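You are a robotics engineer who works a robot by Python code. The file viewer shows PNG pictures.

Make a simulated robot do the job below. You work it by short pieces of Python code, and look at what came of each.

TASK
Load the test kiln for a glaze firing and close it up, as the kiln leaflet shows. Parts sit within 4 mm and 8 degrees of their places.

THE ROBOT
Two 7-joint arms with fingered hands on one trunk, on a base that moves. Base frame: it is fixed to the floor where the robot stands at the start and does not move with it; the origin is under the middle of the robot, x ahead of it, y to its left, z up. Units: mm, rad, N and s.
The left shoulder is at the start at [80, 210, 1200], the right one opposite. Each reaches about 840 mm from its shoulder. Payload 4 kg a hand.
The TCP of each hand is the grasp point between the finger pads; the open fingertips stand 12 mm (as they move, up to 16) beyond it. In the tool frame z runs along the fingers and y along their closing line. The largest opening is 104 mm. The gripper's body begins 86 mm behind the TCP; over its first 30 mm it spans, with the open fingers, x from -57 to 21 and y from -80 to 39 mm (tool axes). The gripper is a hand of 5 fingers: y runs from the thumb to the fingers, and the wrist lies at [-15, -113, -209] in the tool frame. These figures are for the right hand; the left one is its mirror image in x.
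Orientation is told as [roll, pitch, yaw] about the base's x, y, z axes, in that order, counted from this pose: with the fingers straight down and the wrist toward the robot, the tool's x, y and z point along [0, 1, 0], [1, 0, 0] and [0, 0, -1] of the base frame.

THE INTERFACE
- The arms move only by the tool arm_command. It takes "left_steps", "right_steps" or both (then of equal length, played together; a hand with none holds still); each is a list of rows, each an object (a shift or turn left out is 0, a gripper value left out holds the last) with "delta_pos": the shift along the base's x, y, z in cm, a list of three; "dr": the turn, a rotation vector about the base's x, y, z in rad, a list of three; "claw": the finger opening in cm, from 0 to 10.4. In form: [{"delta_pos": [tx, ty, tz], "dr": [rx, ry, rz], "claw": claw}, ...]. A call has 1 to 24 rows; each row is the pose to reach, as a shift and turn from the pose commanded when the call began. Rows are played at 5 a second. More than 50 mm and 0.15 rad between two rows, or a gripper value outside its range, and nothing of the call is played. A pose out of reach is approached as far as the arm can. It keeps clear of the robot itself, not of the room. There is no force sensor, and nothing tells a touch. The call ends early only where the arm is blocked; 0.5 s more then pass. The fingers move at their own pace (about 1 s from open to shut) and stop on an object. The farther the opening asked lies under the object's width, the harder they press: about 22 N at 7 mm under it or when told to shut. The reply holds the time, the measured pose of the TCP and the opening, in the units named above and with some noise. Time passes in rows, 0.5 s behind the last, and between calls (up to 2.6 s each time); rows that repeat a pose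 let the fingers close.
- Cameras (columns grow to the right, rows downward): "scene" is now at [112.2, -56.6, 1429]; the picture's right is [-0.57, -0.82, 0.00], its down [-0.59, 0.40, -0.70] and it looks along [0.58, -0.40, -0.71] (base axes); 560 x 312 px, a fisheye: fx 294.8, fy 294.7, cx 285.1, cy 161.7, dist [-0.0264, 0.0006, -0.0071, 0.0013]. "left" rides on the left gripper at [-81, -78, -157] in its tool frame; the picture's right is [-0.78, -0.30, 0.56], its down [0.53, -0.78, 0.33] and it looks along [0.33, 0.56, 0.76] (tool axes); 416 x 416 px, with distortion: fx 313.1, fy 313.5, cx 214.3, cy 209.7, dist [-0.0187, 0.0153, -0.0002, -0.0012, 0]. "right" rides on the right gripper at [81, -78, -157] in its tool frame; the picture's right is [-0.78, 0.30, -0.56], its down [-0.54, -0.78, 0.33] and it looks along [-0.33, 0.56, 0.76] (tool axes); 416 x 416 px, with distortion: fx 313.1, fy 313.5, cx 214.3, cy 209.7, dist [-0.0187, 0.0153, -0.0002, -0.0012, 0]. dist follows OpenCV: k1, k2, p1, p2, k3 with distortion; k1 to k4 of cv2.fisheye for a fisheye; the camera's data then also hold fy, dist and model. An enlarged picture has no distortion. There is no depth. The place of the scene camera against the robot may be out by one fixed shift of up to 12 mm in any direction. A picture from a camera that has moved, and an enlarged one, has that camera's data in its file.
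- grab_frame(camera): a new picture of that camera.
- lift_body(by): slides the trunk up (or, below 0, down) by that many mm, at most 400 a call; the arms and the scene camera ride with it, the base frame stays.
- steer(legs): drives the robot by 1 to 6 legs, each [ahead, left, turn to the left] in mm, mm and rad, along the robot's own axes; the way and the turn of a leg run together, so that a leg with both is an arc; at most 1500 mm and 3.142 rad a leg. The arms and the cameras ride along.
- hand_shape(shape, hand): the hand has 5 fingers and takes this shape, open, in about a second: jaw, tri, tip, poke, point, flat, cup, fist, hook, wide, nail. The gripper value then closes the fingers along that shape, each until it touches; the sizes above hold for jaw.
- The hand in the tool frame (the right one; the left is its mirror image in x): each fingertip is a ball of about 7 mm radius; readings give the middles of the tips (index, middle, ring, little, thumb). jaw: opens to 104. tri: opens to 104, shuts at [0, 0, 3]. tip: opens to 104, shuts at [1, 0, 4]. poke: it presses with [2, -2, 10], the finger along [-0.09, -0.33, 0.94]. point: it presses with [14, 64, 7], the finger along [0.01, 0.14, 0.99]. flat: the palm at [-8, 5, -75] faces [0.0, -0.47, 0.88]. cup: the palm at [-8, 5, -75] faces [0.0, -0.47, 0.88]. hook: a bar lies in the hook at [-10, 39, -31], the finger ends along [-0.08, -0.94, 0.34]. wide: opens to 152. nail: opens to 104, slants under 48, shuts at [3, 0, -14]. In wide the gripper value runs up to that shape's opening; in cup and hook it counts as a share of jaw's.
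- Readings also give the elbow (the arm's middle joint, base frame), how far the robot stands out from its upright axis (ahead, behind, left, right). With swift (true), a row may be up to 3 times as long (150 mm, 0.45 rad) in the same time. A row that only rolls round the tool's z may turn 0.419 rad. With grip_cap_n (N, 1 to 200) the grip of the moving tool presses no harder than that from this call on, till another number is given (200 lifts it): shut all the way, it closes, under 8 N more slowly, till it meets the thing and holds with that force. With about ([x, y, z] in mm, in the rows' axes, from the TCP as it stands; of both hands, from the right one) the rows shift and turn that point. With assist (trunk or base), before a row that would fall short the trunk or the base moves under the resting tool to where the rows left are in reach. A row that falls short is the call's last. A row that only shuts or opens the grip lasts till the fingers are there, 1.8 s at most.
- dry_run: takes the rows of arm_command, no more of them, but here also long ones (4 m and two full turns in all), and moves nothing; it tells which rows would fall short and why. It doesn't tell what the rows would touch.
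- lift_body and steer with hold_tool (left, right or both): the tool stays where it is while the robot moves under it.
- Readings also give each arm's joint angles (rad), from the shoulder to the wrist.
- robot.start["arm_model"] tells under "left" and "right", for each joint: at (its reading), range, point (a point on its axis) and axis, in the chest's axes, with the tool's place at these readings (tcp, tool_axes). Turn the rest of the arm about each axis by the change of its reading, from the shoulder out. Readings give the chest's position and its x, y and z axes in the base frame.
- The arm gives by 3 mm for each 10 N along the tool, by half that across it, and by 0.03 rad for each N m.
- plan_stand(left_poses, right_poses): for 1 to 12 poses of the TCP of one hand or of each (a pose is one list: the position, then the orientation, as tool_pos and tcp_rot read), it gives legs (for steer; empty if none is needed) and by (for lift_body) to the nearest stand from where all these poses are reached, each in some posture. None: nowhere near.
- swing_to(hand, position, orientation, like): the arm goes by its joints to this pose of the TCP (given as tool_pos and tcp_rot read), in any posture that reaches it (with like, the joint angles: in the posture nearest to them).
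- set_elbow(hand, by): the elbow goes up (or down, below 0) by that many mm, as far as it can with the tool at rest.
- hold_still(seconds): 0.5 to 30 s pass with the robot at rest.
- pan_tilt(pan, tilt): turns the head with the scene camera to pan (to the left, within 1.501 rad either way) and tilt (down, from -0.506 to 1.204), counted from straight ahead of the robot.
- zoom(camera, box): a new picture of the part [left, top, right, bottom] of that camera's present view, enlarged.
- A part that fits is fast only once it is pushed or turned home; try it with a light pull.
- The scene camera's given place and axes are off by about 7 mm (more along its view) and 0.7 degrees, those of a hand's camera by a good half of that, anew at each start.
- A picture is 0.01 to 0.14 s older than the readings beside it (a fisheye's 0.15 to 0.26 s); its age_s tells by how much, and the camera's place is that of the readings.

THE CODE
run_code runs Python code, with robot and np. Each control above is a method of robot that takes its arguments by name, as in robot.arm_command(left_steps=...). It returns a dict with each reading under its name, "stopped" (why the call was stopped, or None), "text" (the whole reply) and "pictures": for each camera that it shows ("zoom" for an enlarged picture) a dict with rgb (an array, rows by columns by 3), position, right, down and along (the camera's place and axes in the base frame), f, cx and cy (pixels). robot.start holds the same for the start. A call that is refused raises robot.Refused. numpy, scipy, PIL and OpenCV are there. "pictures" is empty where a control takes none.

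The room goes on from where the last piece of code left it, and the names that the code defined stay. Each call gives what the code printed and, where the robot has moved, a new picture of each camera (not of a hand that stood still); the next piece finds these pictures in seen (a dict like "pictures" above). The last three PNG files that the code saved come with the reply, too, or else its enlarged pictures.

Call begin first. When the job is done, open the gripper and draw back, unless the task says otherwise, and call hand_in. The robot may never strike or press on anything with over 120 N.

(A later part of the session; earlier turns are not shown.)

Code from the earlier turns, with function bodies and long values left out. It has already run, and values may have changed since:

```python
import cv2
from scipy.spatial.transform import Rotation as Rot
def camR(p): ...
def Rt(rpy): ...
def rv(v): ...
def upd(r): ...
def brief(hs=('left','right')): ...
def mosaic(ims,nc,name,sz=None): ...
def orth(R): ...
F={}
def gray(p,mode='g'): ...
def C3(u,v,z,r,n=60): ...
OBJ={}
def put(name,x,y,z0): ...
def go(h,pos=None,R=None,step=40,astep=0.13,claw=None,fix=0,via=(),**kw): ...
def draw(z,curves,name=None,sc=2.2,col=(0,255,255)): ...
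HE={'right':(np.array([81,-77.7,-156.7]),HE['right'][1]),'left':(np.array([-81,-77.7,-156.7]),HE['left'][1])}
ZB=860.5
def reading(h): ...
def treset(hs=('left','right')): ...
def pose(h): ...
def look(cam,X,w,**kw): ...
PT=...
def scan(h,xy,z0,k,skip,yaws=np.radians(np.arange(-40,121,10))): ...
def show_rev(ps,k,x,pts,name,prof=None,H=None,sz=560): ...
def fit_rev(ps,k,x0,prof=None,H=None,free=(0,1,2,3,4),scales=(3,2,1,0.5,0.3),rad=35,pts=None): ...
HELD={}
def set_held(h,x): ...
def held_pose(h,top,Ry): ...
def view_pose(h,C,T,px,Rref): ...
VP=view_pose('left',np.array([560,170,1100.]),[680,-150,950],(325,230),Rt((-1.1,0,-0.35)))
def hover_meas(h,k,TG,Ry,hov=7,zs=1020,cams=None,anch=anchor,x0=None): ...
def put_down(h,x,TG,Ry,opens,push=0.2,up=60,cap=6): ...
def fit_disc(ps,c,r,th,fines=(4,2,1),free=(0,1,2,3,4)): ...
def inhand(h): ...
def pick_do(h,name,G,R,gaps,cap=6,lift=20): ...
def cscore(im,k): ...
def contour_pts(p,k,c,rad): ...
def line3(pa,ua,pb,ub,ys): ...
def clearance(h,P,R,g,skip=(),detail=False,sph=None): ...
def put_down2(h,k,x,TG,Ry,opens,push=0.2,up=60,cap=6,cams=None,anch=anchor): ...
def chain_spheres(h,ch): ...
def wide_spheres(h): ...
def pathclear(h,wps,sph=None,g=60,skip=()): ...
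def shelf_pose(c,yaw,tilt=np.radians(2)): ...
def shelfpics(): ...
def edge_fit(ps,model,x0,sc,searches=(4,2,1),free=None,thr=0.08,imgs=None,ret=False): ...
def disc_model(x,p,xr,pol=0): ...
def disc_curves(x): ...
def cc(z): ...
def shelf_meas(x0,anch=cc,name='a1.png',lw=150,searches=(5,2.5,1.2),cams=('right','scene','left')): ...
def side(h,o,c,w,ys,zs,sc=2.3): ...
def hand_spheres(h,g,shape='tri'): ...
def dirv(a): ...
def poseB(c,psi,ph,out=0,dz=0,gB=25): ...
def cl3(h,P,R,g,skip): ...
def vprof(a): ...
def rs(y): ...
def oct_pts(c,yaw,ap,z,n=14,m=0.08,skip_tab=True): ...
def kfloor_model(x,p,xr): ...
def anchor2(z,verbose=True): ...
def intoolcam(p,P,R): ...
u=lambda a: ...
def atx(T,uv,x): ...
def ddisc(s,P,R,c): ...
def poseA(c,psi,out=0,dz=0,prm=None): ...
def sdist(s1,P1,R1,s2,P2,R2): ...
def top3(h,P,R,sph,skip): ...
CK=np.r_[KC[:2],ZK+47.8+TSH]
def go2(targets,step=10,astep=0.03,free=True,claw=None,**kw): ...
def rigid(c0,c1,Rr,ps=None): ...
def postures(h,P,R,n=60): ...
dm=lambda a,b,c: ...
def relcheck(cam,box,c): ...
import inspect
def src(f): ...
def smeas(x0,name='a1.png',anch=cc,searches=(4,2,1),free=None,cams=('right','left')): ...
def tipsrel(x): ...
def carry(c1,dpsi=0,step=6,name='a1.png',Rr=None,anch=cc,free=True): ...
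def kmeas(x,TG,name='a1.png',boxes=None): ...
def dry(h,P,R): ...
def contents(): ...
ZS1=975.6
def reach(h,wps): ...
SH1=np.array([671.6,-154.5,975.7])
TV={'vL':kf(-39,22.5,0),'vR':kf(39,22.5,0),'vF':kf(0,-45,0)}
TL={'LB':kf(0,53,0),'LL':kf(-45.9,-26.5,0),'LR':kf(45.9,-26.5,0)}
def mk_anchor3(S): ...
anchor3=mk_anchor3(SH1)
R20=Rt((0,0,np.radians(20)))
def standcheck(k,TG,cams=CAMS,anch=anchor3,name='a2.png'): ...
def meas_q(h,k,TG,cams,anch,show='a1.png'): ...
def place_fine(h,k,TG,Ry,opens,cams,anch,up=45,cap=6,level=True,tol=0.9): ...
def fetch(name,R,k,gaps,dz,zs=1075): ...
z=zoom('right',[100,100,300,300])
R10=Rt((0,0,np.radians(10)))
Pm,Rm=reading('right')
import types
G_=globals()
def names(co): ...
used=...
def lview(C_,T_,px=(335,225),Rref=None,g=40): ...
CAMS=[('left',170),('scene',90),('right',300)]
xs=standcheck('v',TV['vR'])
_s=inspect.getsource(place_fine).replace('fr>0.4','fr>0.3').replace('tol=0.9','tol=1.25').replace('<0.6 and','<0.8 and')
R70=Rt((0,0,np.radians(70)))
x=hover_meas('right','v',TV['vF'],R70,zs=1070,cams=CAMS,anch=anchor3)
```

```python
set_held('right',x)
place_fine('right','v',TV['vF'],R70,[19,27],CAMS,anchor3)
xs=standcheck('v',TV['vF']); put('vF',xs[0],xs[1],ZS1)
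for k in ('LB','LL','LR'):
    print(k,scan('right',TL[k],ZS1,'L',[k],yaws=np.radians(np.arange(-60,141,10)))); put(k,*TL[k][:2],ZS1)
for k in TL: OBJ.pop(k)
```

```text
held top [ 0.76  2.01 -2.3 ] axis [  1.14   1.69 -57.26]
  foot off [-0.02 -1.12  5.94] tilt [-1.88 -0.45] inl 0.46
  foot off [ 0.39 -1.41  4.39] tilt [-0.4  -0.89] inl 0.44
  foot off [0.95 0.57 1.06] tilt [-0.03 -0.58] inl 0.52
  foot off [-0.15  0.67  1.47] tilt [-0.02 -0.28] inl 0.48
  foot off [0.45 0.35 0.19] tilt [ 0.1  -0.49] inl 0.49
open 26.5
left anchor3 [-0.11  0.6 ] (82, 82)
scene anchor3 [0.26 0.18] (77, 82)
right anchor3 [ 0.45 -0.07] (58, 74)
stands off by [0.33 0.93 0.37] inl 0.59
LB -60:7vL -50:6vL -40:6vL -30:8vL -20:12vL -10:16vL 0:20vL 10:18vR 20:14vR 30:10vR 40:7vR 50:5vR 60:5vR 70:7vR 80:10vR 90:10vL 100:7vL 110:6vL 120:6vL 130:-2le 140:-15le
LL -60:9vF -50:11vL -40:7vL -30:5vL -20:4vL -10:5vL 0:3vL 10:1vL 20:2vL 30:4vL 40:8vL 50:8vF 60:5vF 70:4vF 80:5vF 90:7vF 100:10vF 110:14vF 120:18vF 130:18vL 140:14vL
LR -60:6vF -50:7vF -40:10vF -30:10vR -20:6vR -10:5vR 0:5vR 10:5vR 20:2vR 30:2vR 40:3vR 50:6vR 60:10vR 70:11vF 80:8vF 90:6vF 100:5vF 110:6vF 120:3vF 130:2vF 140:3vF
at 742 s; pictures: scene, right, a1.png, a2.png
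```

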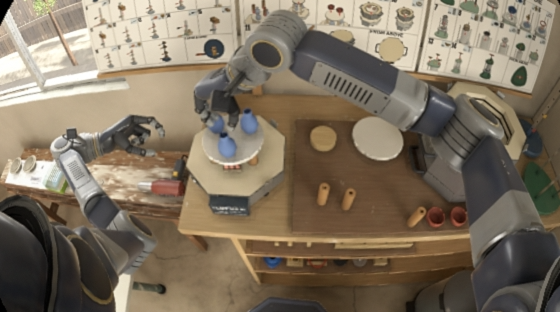

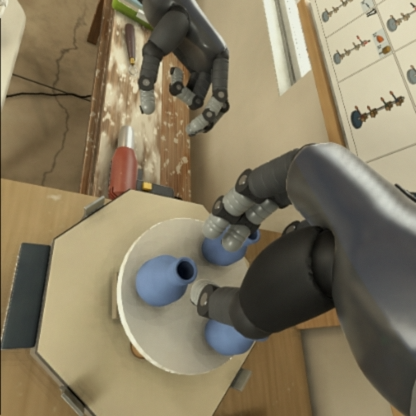

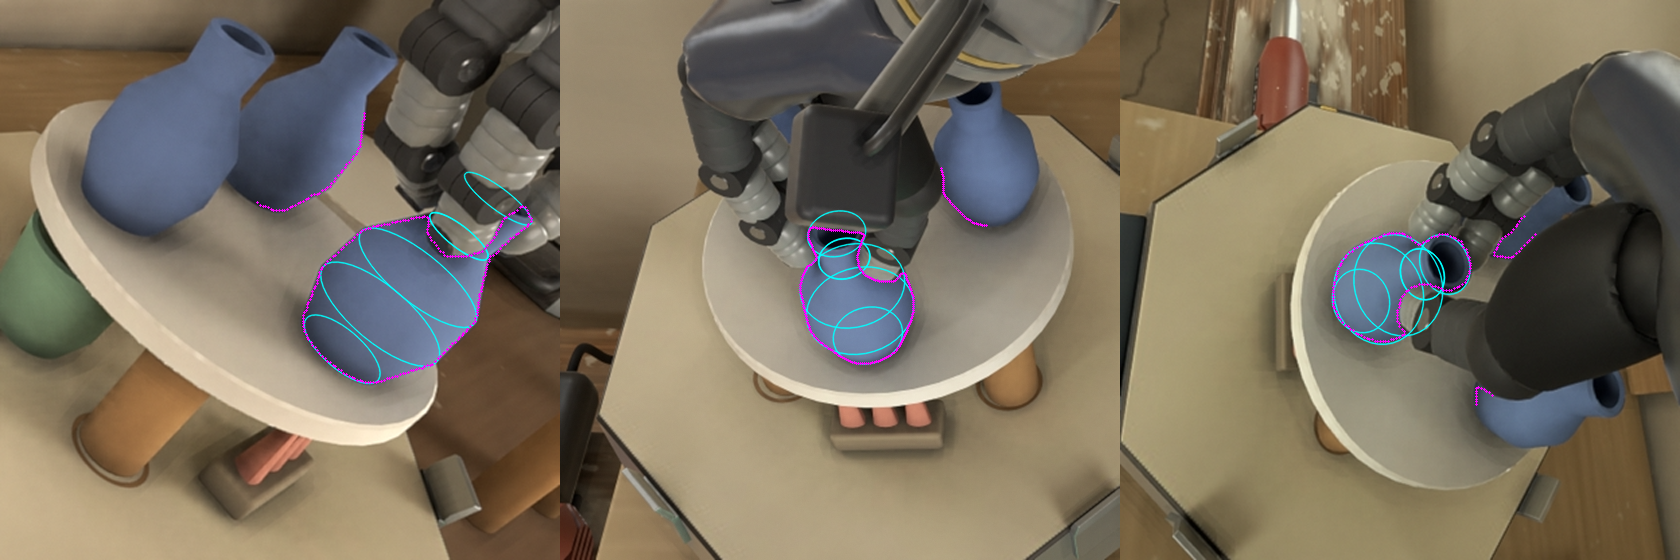

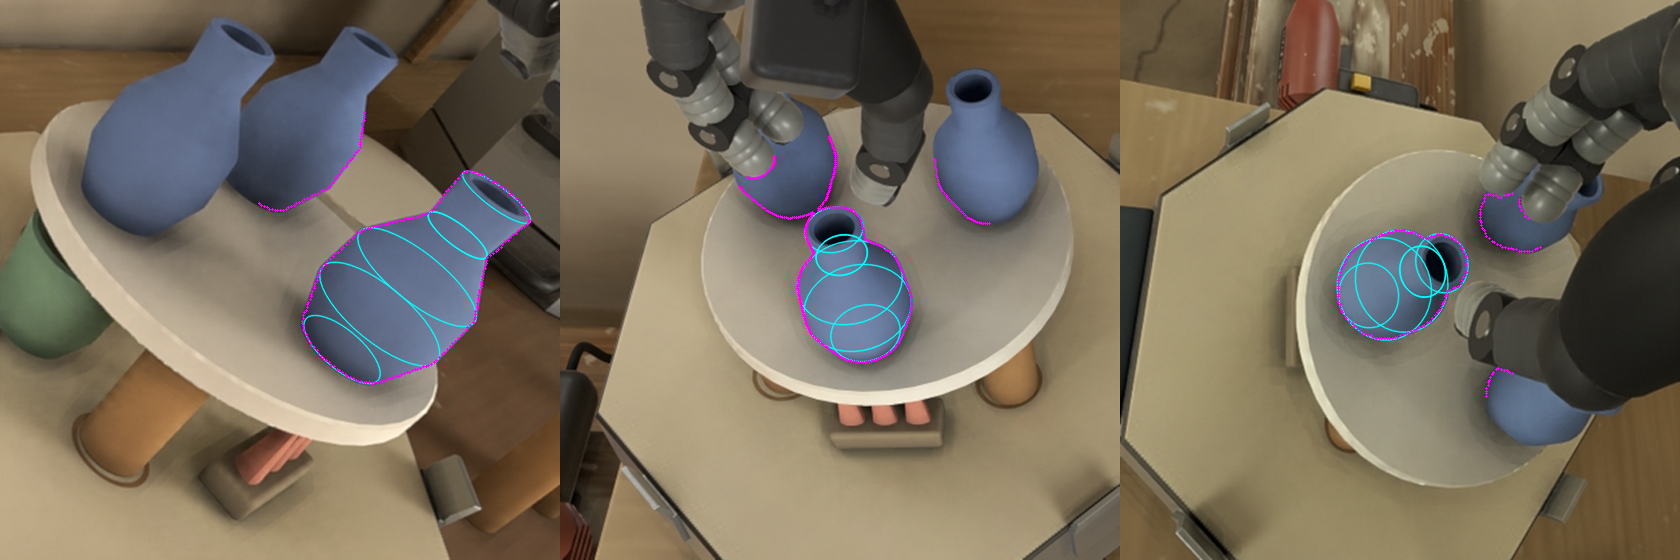

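```python
for k in TL: TL[k][2]=975.9+72
R4=Rt((0,0,np.radians(4)))
fetch('L1',R20,'L',[20,13.5],-8,zs=1090)
x=hover_meas('right','L',TL['LB']+[0,0,68],R4,hov=7,zs=1125,cams=[('left',170),('scene',100),('right',300)],anch=lambda z:cc(z)); brief(('right',))
```

```text
note right reading off by [-1.56 -2.58 -4.9 ] [1.19 2.56 1.93]
seen (array([ 585.42, -373.43,  932.5 ]), np.float64(3.9427513509290737), 0.04063359873876879, 1.0, 0.42502966371226547) delta [-1.24 -0.91  0.  ]
clear (29.3, 'L2')
20 gap 21.6 [[7.0, 16.8, 2.7], [-8.7, 16.3, 3.3], [0.0, -15.1, 2.2]]
13.5 gap 18.0 [[9.2, 15.3, 4.4], [-9.2, 13.8, 3.8], [0.5, -15.3, 2.6]]
gap 16.5
gap 15.6
top off [0.45 0.39 5.83] bottom off [0.52 0.6  5.83] tilt [ 0.17 -0.05] inl 0.2
right [722.5, -150.6, 1114.6] [0.004, 0.003, 0.067] gap 15.6 q [-0.339, 1.484, -1.281, 0.958, 0.737, -1.497, 1.162] elb [539.6, -463.6, 1267.9]
t 759.8 base [171.9, -332.8, -0.004] chest [173.6, -330.5, 1298.7] stopped None
at 760 s; pictures: scene, right, a2.png, a1.png
```

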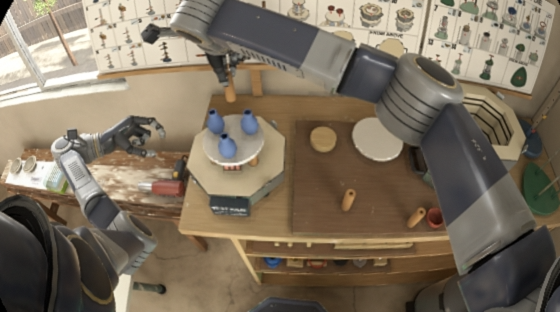

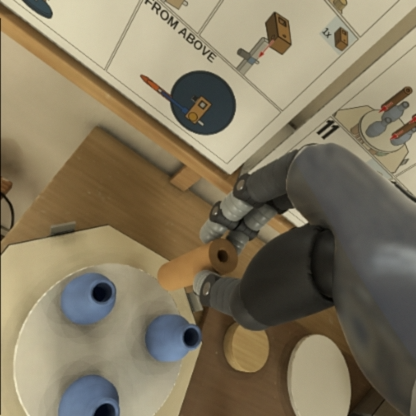

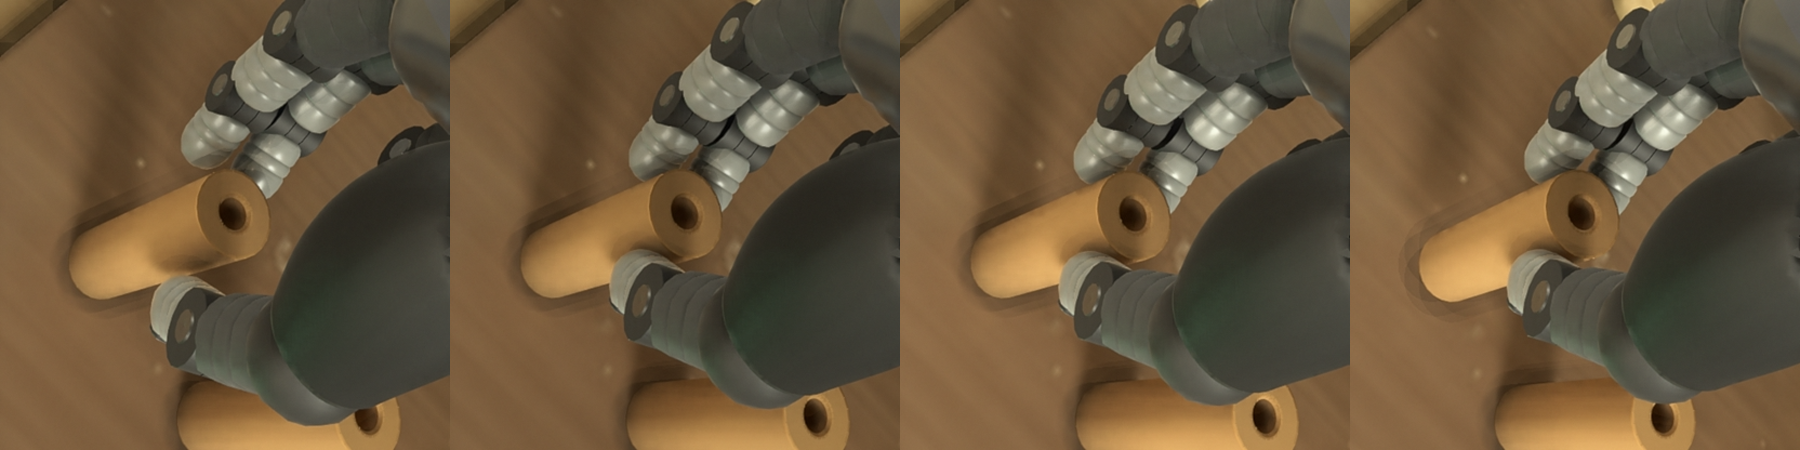

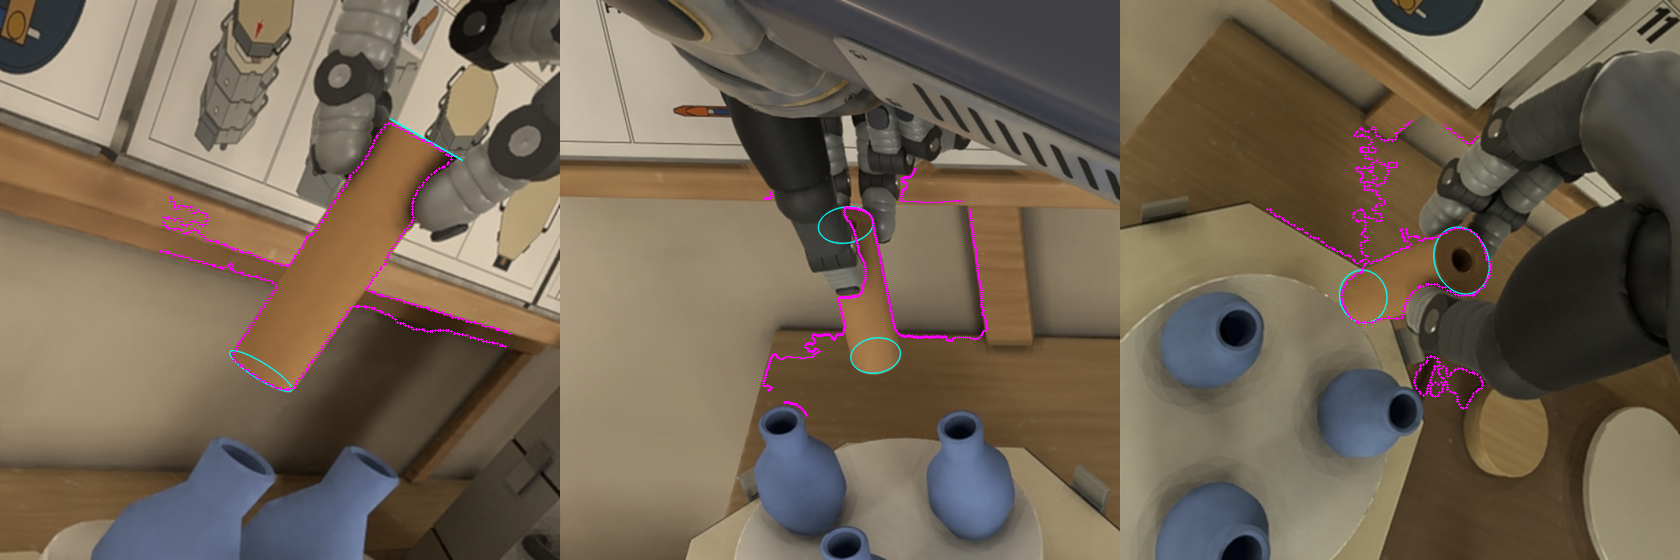

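```python
set_held('right',x)
Pp,Rpp=held_pose('right',TL['LB']+[0,0,7],R4); print(pathclear('right',[(Pp,Rpp)],g=16))
go('right',Pp,Rpp,step=8,astep=0.05)
CAMS=[('left',170),('scene',90),('right',300)]
x,d,fr=meas_q('right','L',TL['LB'],CAMS,anchor3); print(HELD['right'])
```

```text
held top [ 0.24  1.27 -6.6 ] axis [ -0.08  -0.17 -57.3 ]
(23.6, 'vR')
  foot off [0.3  0.63 6.58] tilt [3.79 3.79] inl 0.11
{'top': array([-4.58,  5.67, -5.65]), 'ax': array([-0.07,  0.06, -1.  ])}
at 762 s; pictures: scene, right, a1.png
```

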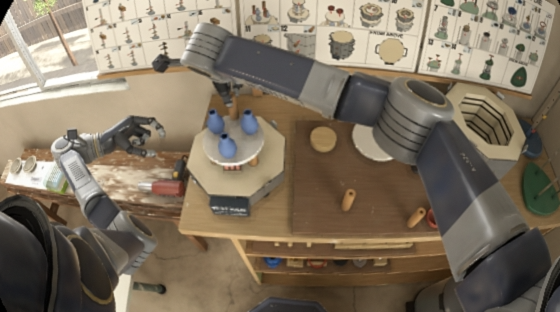

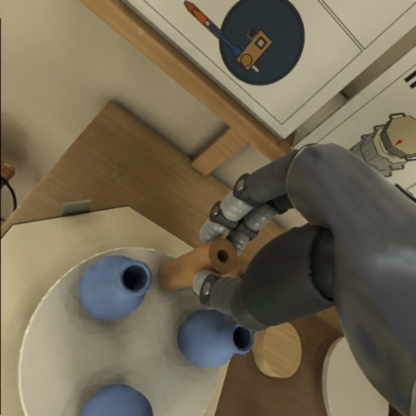

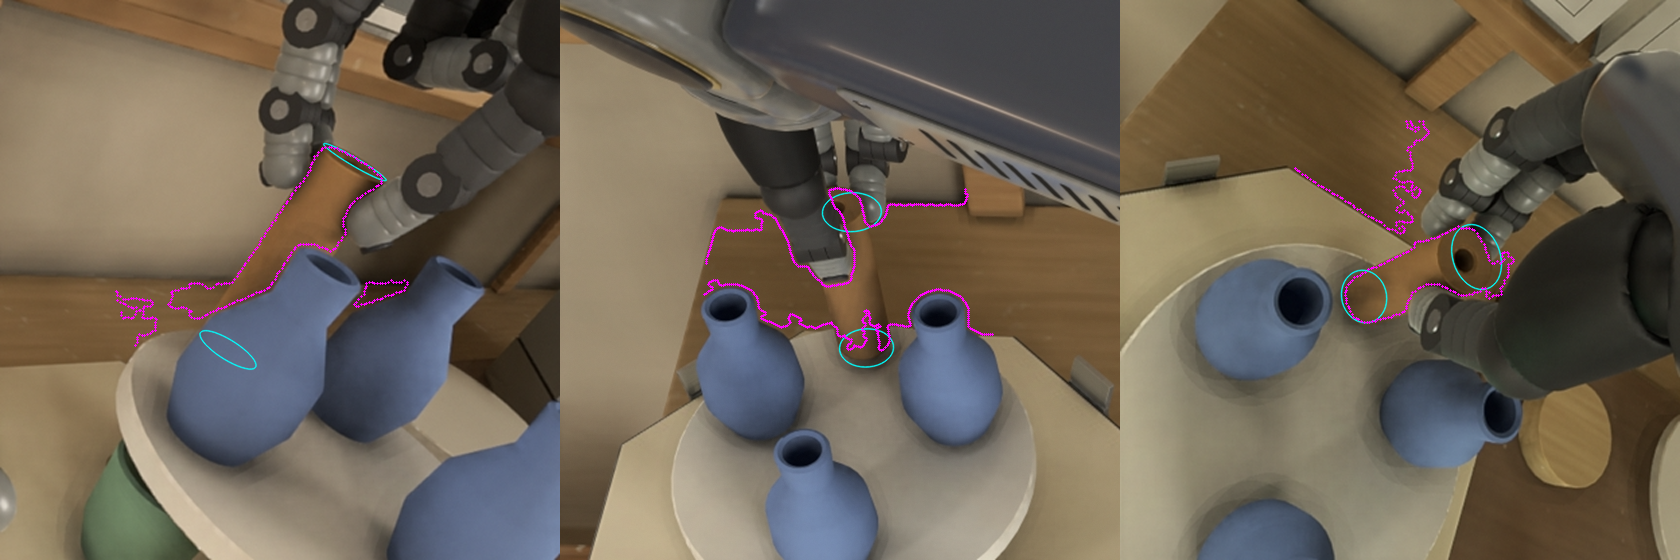

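```python
def cyl_model(r,H,rh=3.9):
    def model(x,p,xr):
        Rr=rv([x[3],x[4],0]); d=p['position'][:2]-xr[:2]; a0=np.arctan2(d[1],d[0]); half=np.arccos(min(r/np.linalg.norm(d),1)); X=[];T=[];O=[]
        for s in(-1,1):
            o=dirv(a0+s*half)
            for z in np.linspace(-H+3,-3,26): X.append(o*r+[0,0,z]); T.append([0,0,1.]); O.append(o)
        for a in a0+np.linspace(-half+0.25,half-0.25,18): X.append(dirv(a)*r+[0,0,-H]); T.append(dirv(a+np.pi/2)); O.append(dirv(a)+[0,0,-1])
        for a in a0+np.pi+np.linspace(-1.2,1.2,14): X.append(dirv(a)*r); T.append(dirv(a+np.pi/2)); O.append(dirv(a)+[0,0,1])
        if p['position'][2]-xr[2]>0.7*np.linalg.norm(d):
            for a in np.linspace(0,2*np.pi,16,endpoint=False): X.append(dirv(a)*rh); T.append(dirv(a+np.pi/2)); O.append(dirv(a))
        return np.array(X)@Rr.T+x[:3],np.array(T)@Rr.T,np.array(O)@Rr.T,np.zeros(len(X))
    return model
def chroma(p):
    a=cv2.GaussianBlur(p['rgb'].astype(np.float32),(0,0),1.0)+12; return np.log(a[...,0]/a[...,2])*1.0+0.5*np.log(a.mean(2))*0
def cyl_fit(ps,x0,r,H,free=(0,1,2),name='a1.png',searches=(2.5,1.5,0.9)):
    x,info=edge_fit(ps+ps,cyl_model(r,H),x0,[1,1,1,.02,.02],searches,free=free,thr=0.06,imgs=[gray(p) for p in ps]+[chroma(p) for p in ps])
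    Rr=rv([x[3],x[4],0]); m=cyl_model(r,H)
    if name: mosaic([draw(p,[C3(0,0,z,r)@Rr.T+x[:3] for z in(0,-H)]+[m(x,p,x)[0][:26],m(x,p,x)[0][26:52]],sc=620/p['rgb'].shape[0]) for p in ps],len(ps),name)
    return x,info
_meas_q0=meas_q
def meas_q(h,k,TG,cams,anch,show='a1.png',free=(0,1,2)):
    if k!='L': return _meas_q0(h,k,TG,cams,anch,show)
    c=TG-[0,0,36]; ps=[anch(look(cam,c,w),verbose=False) for cam,w in cams]; P,R=pose(h); ax=R@HELD[h]['ax']
    x,info=cyl_fit(ps,np.r_[P+R@HELD[h]['top'],-ax[1],ax[0]],11,72,free,show); d=x[:3]-rv([x[3],x[4],0])@[0,0,72]-(TG-[0,0,72])
    print('  foot off',d,'tilt',np.degrees(x[3:]),info); HELD[h]=dict(top=R.T@(x[:3]-P),ax=R.T@(rv([x[3],x[4],0])@[0,0,1.])); return x,d,info[0]/info[1]
HELD['right']=dict(top=np.array([0.24,1.27,-6.6]),ax=np.array([0,0,-1.]))
x,d,fr=meas_q('right','L',TL['LB'],CAMS,anchor3,free=(0,1,2,3,4),show='a2.png')
HELD['right']=dict(top=np.array([0.24,1.27,-6.6]),ax=np.array([0,0,-1.]))
x,d,fr=meas_q('right','L',TL['LB'],CAMS,anchor3); print(HELD['right'])
```

```text
foot off [-1.28  0.17  7.12] tilt [-0.05  1.25] (164, 226, [19, 49, 66, 12, 18, 62])
  foot off [-0.4   0.31  7.18] tilt [-0.    0.24] (144, 222, [19, 47, 70, 13, 18, 55])
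{'top': array([ 0.23,  0.86, -6.54]), 'ax': array([ 0., -0., -1.])}
at 762 s; pictures: a2.png, a1.png
```

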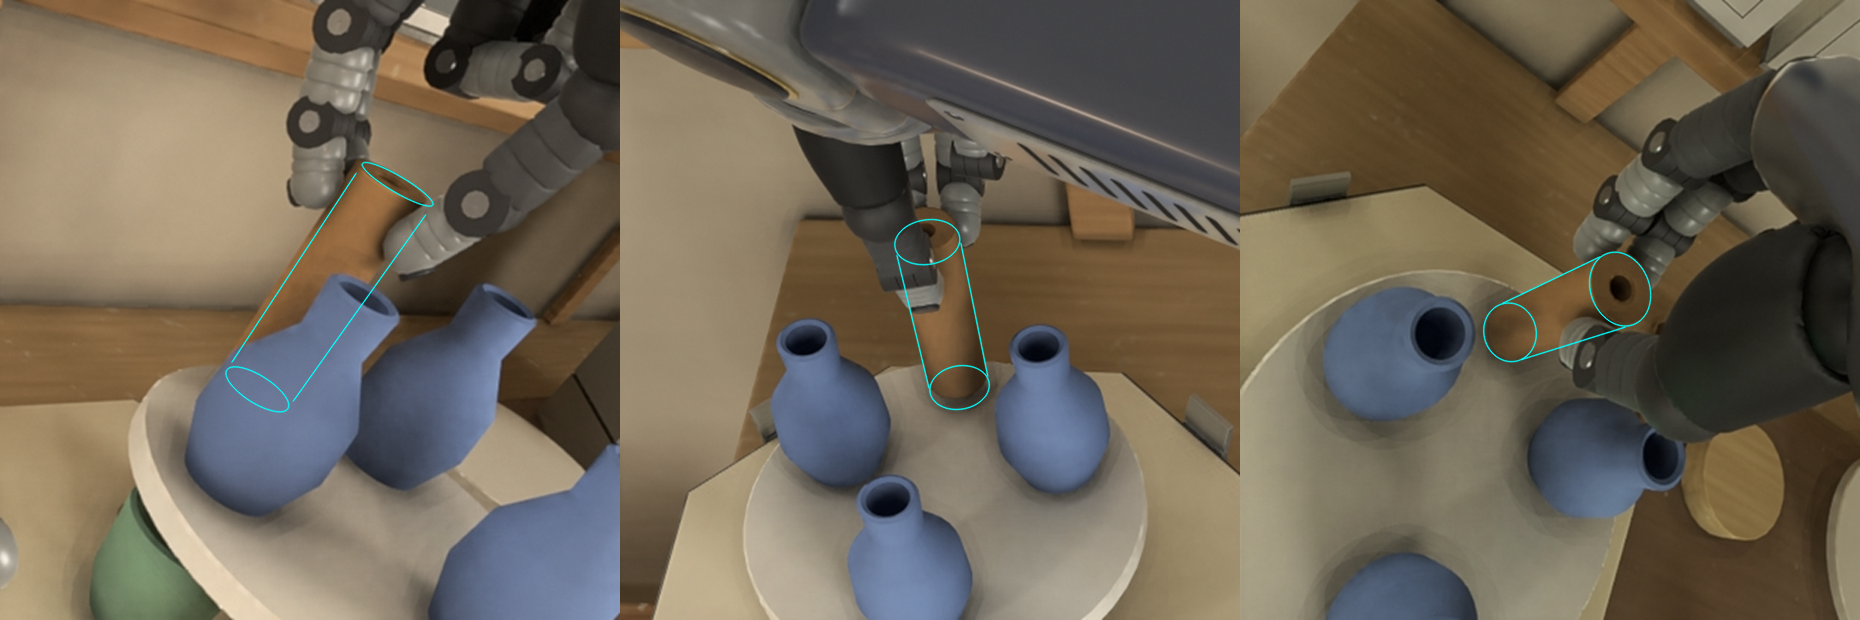

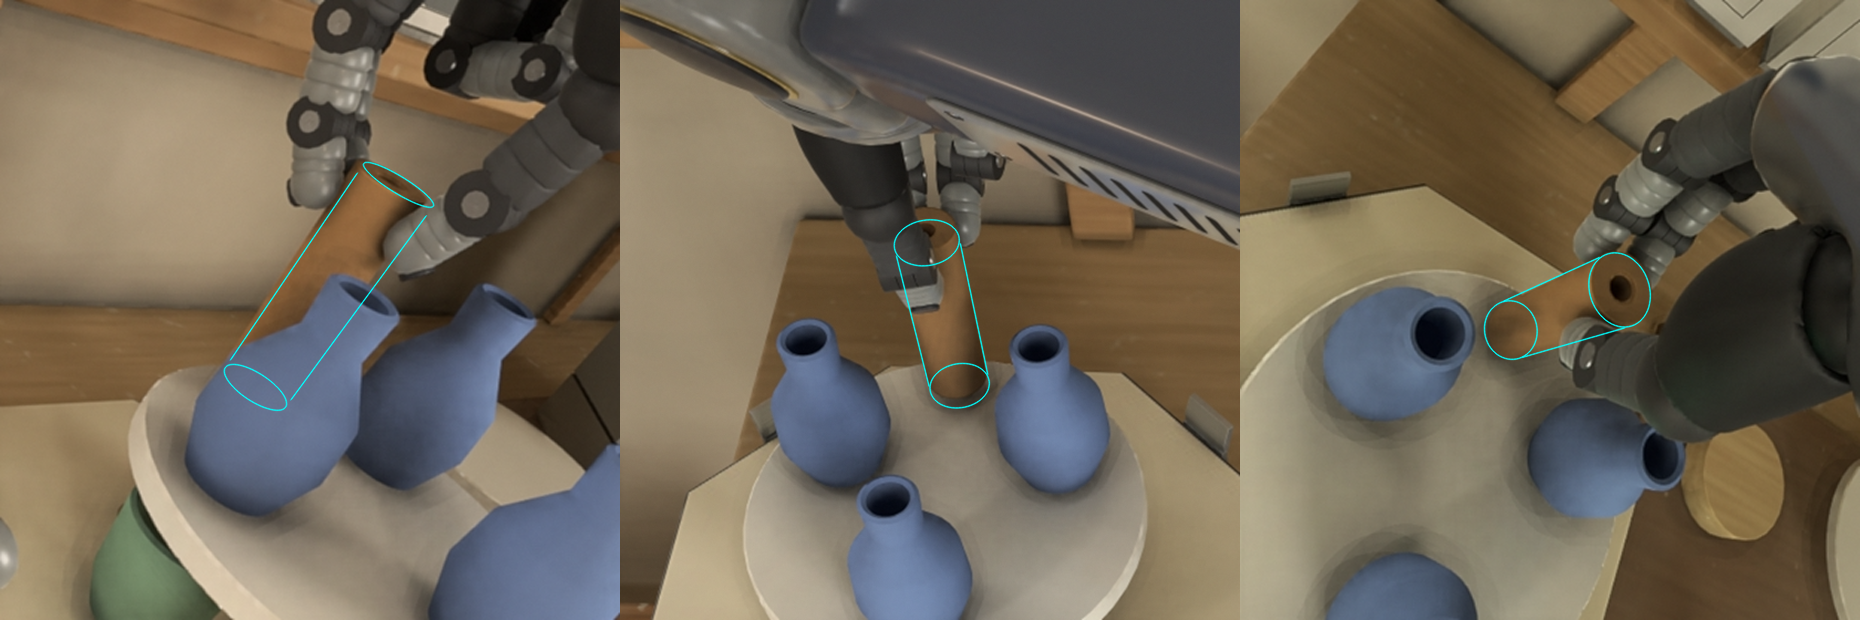

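```python
def views(cams,c,anch,verbose=False):
    return [anch(look(cam,c if len(t)==0 else t[0],w),verbose=verbose) for cam,w,*t in cams]
ps=views(CAMS,TL['LB']-[0,0,36],anchor3,True)
CAMS=[('left',210,SH1+[10,0,25]),('scene',112,SH1+[0,0,30]),('right',380,SH1+[20,0,0])]
ps=views(CAMS,None,anchor3,True)
P,R=pose('right'); x,info=cyl_fit(ps,np.r_[P+R@[0.24,1.27,-6.6],0,0],11,72,(0,1,2,3,4)); print(x[:3]-TL['LB'],np.degrees(x[3:]),info)
for i in range(3):
    x_,info=cyl_fit(ps[i:i+1],np.r_[x[:3],0,0],11,72,(0,1),name=None,searches=(4,2,1)); print(x_[:3]-TL['LB'],info)
```

```text
left anchor3 [-0.17  0.82] (39, 43)
scene anchor3 [0.17 0.19] (30, 41)
right anchor3 [0.36 1.58] (24, 24)
left anchor3 [-0.1   0.73] (75, 82)
scene anchor3 [0.46 0.35] (68, 76)
right anchor3 [0.54 1.43] (61, 67)
[1.11 1.63 6.92] [-0.67  0.41] (236, 281, [37, 48, 66, 40, 15, 75])
[1.1  1.07 6.92] (68, 75, [36, 39])
[5.04 2.74 6.92] (82, 107, [67, 40])
[0.69 1.05 6.92] (99, 125, [60, 65])
at 762 s; pictures: a1.png
```

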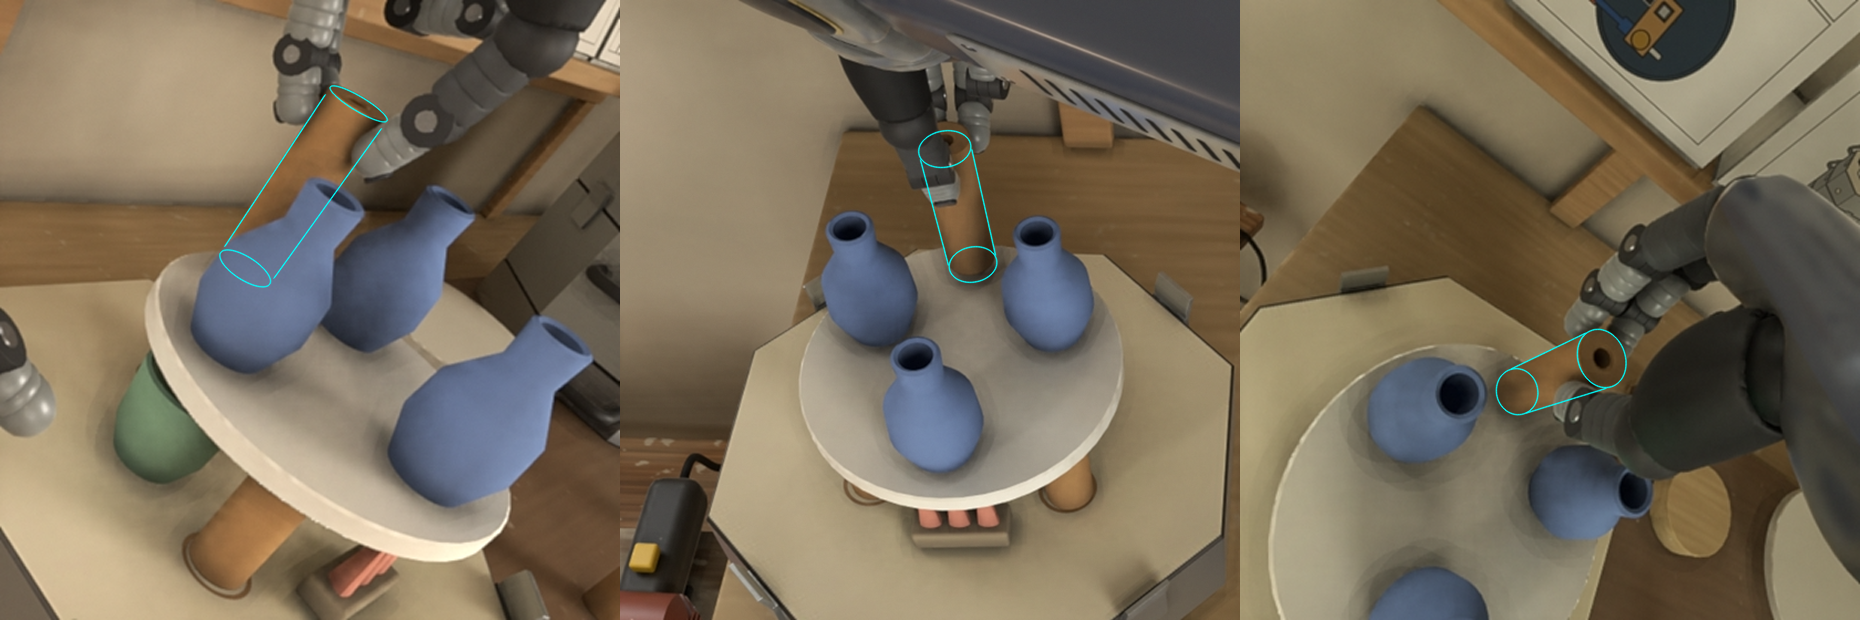

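```python
def settle(t=0.5): upd(robot.hold_still(seconds=t))
def meas_q(h,k,TG,cams,anch,show='a1.png',free=(0,1,2,3,4)):
    settle(); H=PT[k]['H']; ps=views(cams,TG-[0,0,H/2],anch); P,R=pose(h); ax=R@HELD[h]['ax']; x0=np.r_[P+R@HELD[h]['top'],-ax[1],ax[0]]
    if k=='L': x,info=cyl_fit(ps,x0,11,72,free,show); fr=info[0]/info[1]
    else:
        x,fr,pts=fit_rev(ps,k,x0,free=free)
        if show: show_rev(ps,k,x,pts,show)
    d=x[:3]-rv([x[3],x[4],0])@[0,0,H]-(TG-[0,0,H]); print('  foot off',d,'tilt',np.degrees(x[3:]),round(fr,2))
    HELD[h]=dict(top=R.T@(x[:3]-P),ax=R.T@(rv([x[3],x[4],0])@[0,0,1.])); return x,d,fr
def standcheck(k,TG,cams=None,anch=None,name='a2.png'):
    settle(); ps=views(cams or CAMS,TG-[0,0,PT[k]['H']/2],anch or anchor3)
    if k=='L': x,info=cyl_fit(ps,np.r_[TG,0,0],11,72,(0,1,2),name); fr=info[0]/info[1]
    else: x,fr,pts=fit_rev(ps,k,np.r_[TG,0,0],free=(0,1,2)); show_rev(ps,k,x,pts,name)
    print('stands off by',x[:3]-TG,'inl',round(fr,2)); return x
set_held('right',x)
place_fine('right','L',TL['LB'],R4,[22,28],CAMS,anchor3,up=50)
xs=standcheck('L',TL['LB']); put('LB',xs[0],xs[1],ZS1); FIN={'LB':xs[:3].copy()}
```

```text
held top [ 1.45  2.16 -6.28] axis [  0.65   0.23 -57.3 ]
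  foot off [0.53 0.87 7.28] tilt [-0.24  0.79] 0.82
  foot off [ 1.08 -0.55  0.62] tilt [-0.03  0.74] 0.76
  foot off [-1.58  0.17  1.56] tilt [-0.21  0.89] 0.75
  foot off [0.12 0.45 1.52] tilt [-0.2   0.74] 0.8
  foot off [ 1.88 -0.17  0.47] tilt [-0.27  0.08] 0.83
  foot off [-0.2  -0.12  1.44] tilt [-0.41  0.05] 0.78
  foot off [-0.47  0.11  0.48] tilt [-0.28  0.26] 0.79
open 27.1
stands off by [0.19 0.56 0.6 ] inl 0.77
at 775 s; pictures: scene, right, a1.png, a2.png
```

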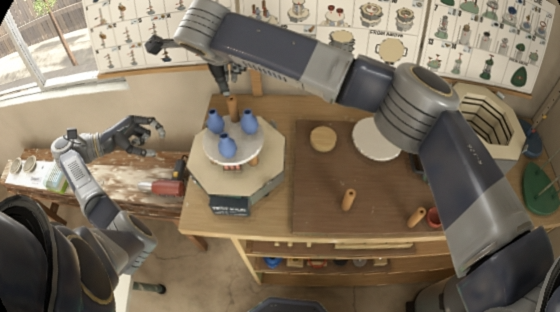

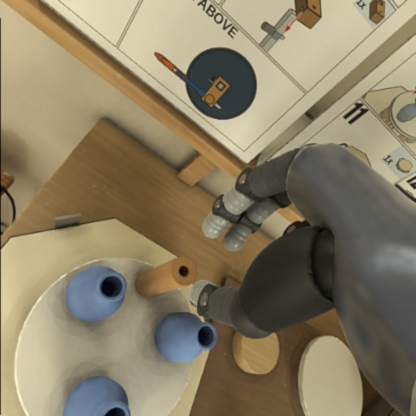

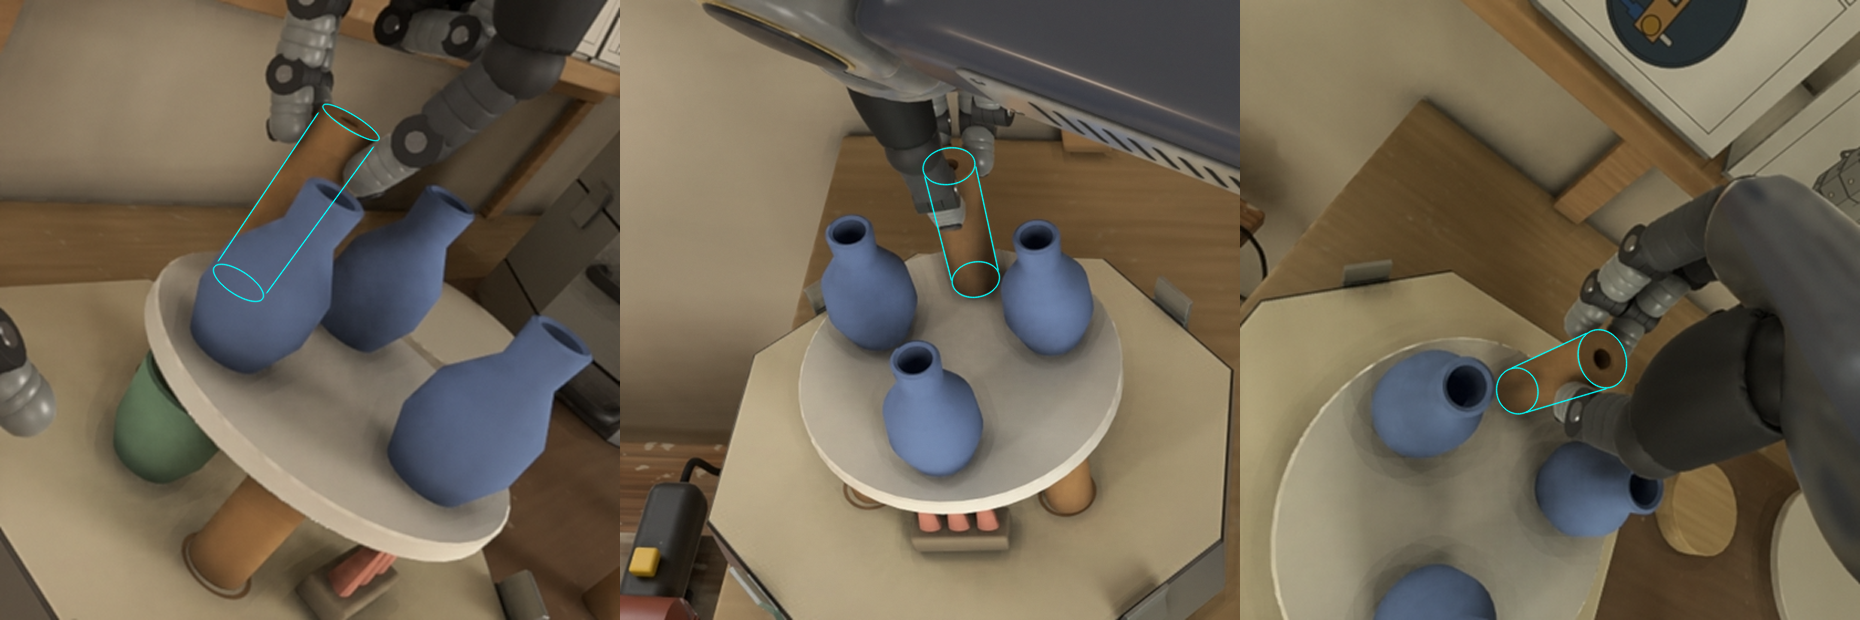

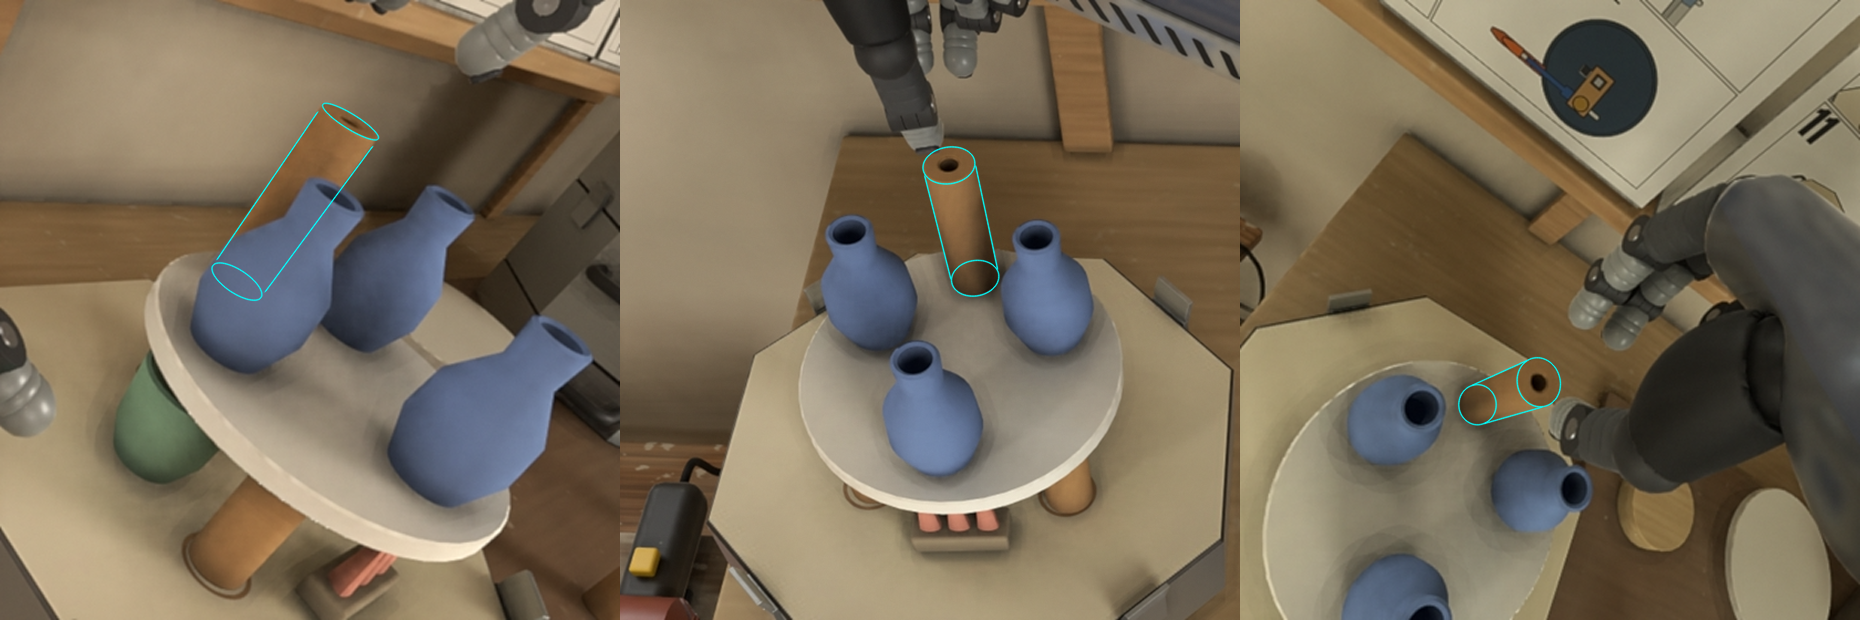

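```python
R122=Rt((0,0,np.radians(122))); R60=Rt((0,0,np.radians(60)))
print(scan('right',F['L2'],ZB,'L',['L2']))
for k in TL: TL[k][2]=976.2+72
fetch('L2',R60,'L',[20,13.5],-8,zs=1110)
HELD['right']=dict(top=np.array([0.2,1.3,-6.6]),ax=np.array([0,0,-1.]))
Pp,Rpp=held_pose('right',TL['LL']+[0,0,76],R122); P,R=pose('right'); via=[((P[0],P[1],1125),R,15)]
print(reach('right',[((P[0],P[1],1125),R),(Pp,Rpp),(Pp-[0,0,76],Rpp)]),pathclear('right',via+[(Pp,Rpp),(Pp-[0,0,76],Rpp)],g=29))
```

```text
-40:106L3 -30:106L3 -20:107H2 -10:106H2 0:107H2 10:109H2 20:112H2 30:112H2 40:111H2 50:111H2 60:113H2 70:106ri 80:92ri 90:79ri 100:71ri 110:67ri 120:68ri
seen (array([ 579.31, -431.39,  932.5 ]), np.float64(3.9746814174977154), 0.03892069199726516, 1.0, 0.5043363860639631) delta [0.38 0.11 0.  ]
clear (113.2, 'H2')
20 gap 20.4 [[9.5, 16.8, 3.2], [-9.8, 16.3, 4.3], [0.3, -14.6, 1.9]]
13.5 gap 18.1 [[8.9, 16.1, 3.9], [-9.8, 16.3, 4.3], [0.3, -14.6, 1.9]]
gap 17.7
True (19.7, 'vF')
at 786 s; pictures: scene, right, a1.png, a2.png
```

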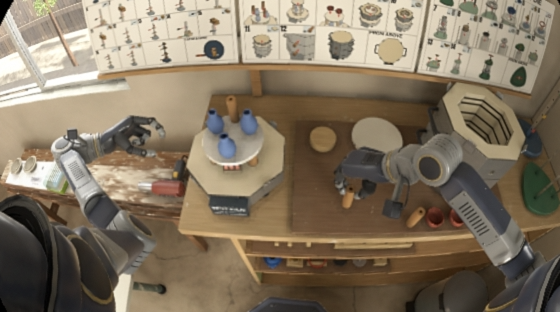

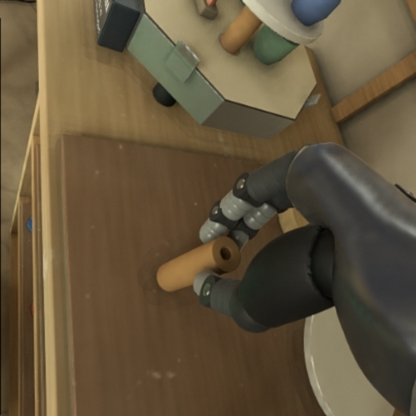

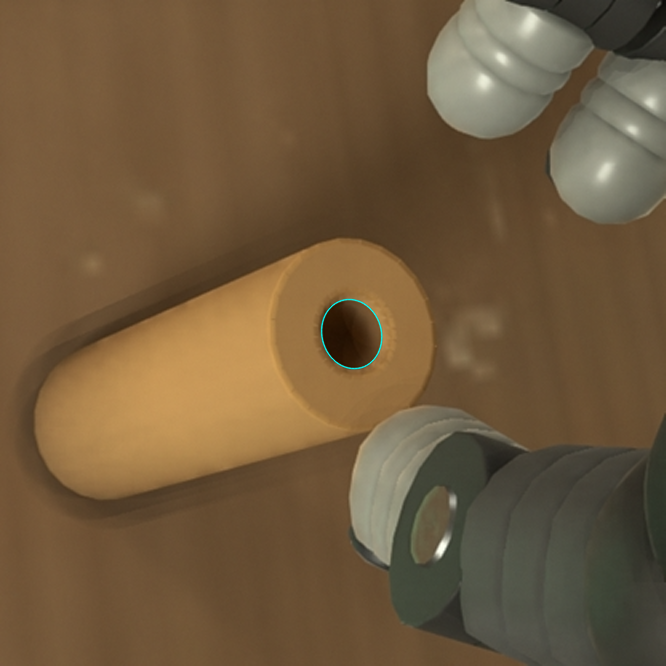

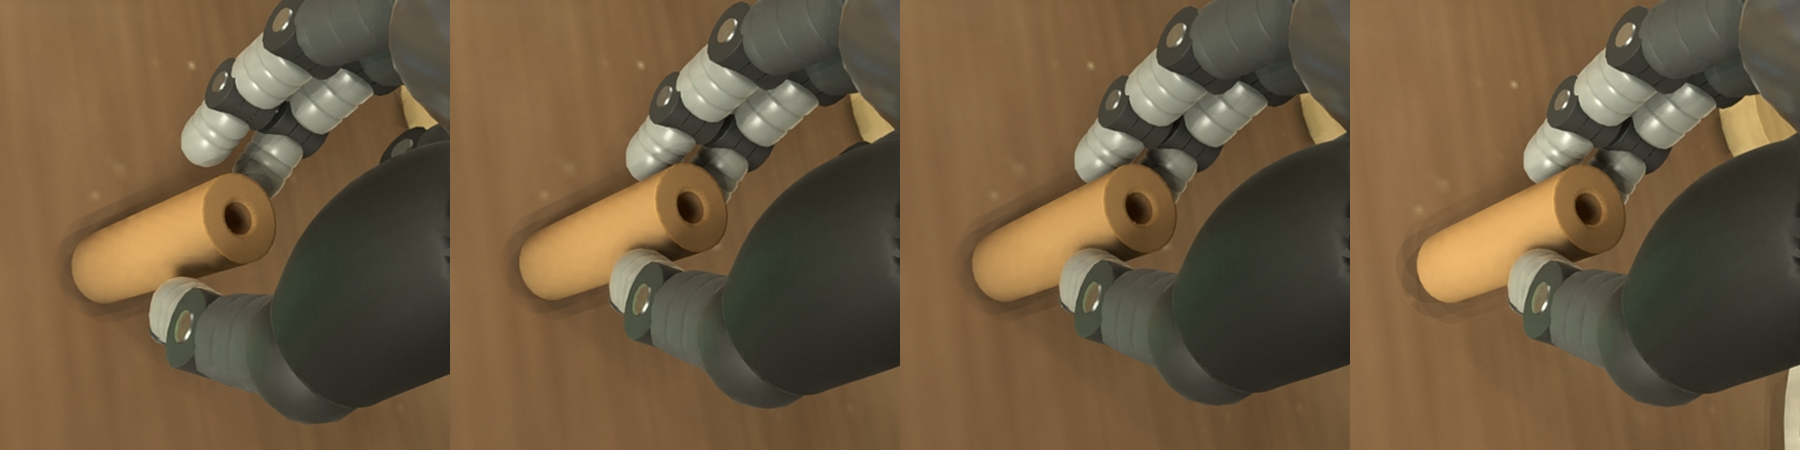

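```python
go('right',Pp+[0,0,5],Rpp,via=via,step=30,astep=0.1,fix=1)
x,d,fr=meas_q('right','L',TL['LL']+[0,0,81],[('left',170),('scene',100),('right',260)],lambda z,verbose=False:cc(z),show='a2.png'); print(HELD['right'])
assert fr>0.5 and np.linalg.norm(d[:2])<4
Pp,Rpp=held_pose('right',TL['LL']+[0,0,7],R122); print(pathclear('right',[(Pp,Rpp)],g=16))
go('right',Pp,Rpp,step=8,astep=0.05)
CAMS=[('left',210,SH1+[0,0,25]),('scene',112,SH1+[0,0,30]),('right',380,SH1+[-20,10,0])]
x,d,fr=meas_q('right','L',TL['LL'],CAMS,anchor3); print(HELD['right']); brief(('right',))
```

```text
foot off [3.51 0.33 2.11] tilt [ 0.06 -3.  ] 0.8
{'top': array([ 0.4 ,  1.52, -8.65]), 'ax': array([ 0.04,  0.02, -1.  ])}
(21.9, 'vF')
  foot off [ 0.17 -1.42  6.73] tilt [-0.16  0.86] 0.75
{'top': array([-0.38,  0.92, -8.14]), 'ax': array([ 0.03,  0.02, -1.  ])}
right [642.9, -112.6, 1047.0] [0.051, -0.023, 2.13] gap 16.7 q [-0.48, 1.415, -1.084, 0.325, 1.728, -1.482, -1.381] elb [518.2, -423.1, 1244.9]
t 796.4 base [171.9, -332.8, -0.004] chest [173.4, -330.4, 1299.3] stopped None
at 796 s; pictures: scene, right, a2.png, a1.png
```

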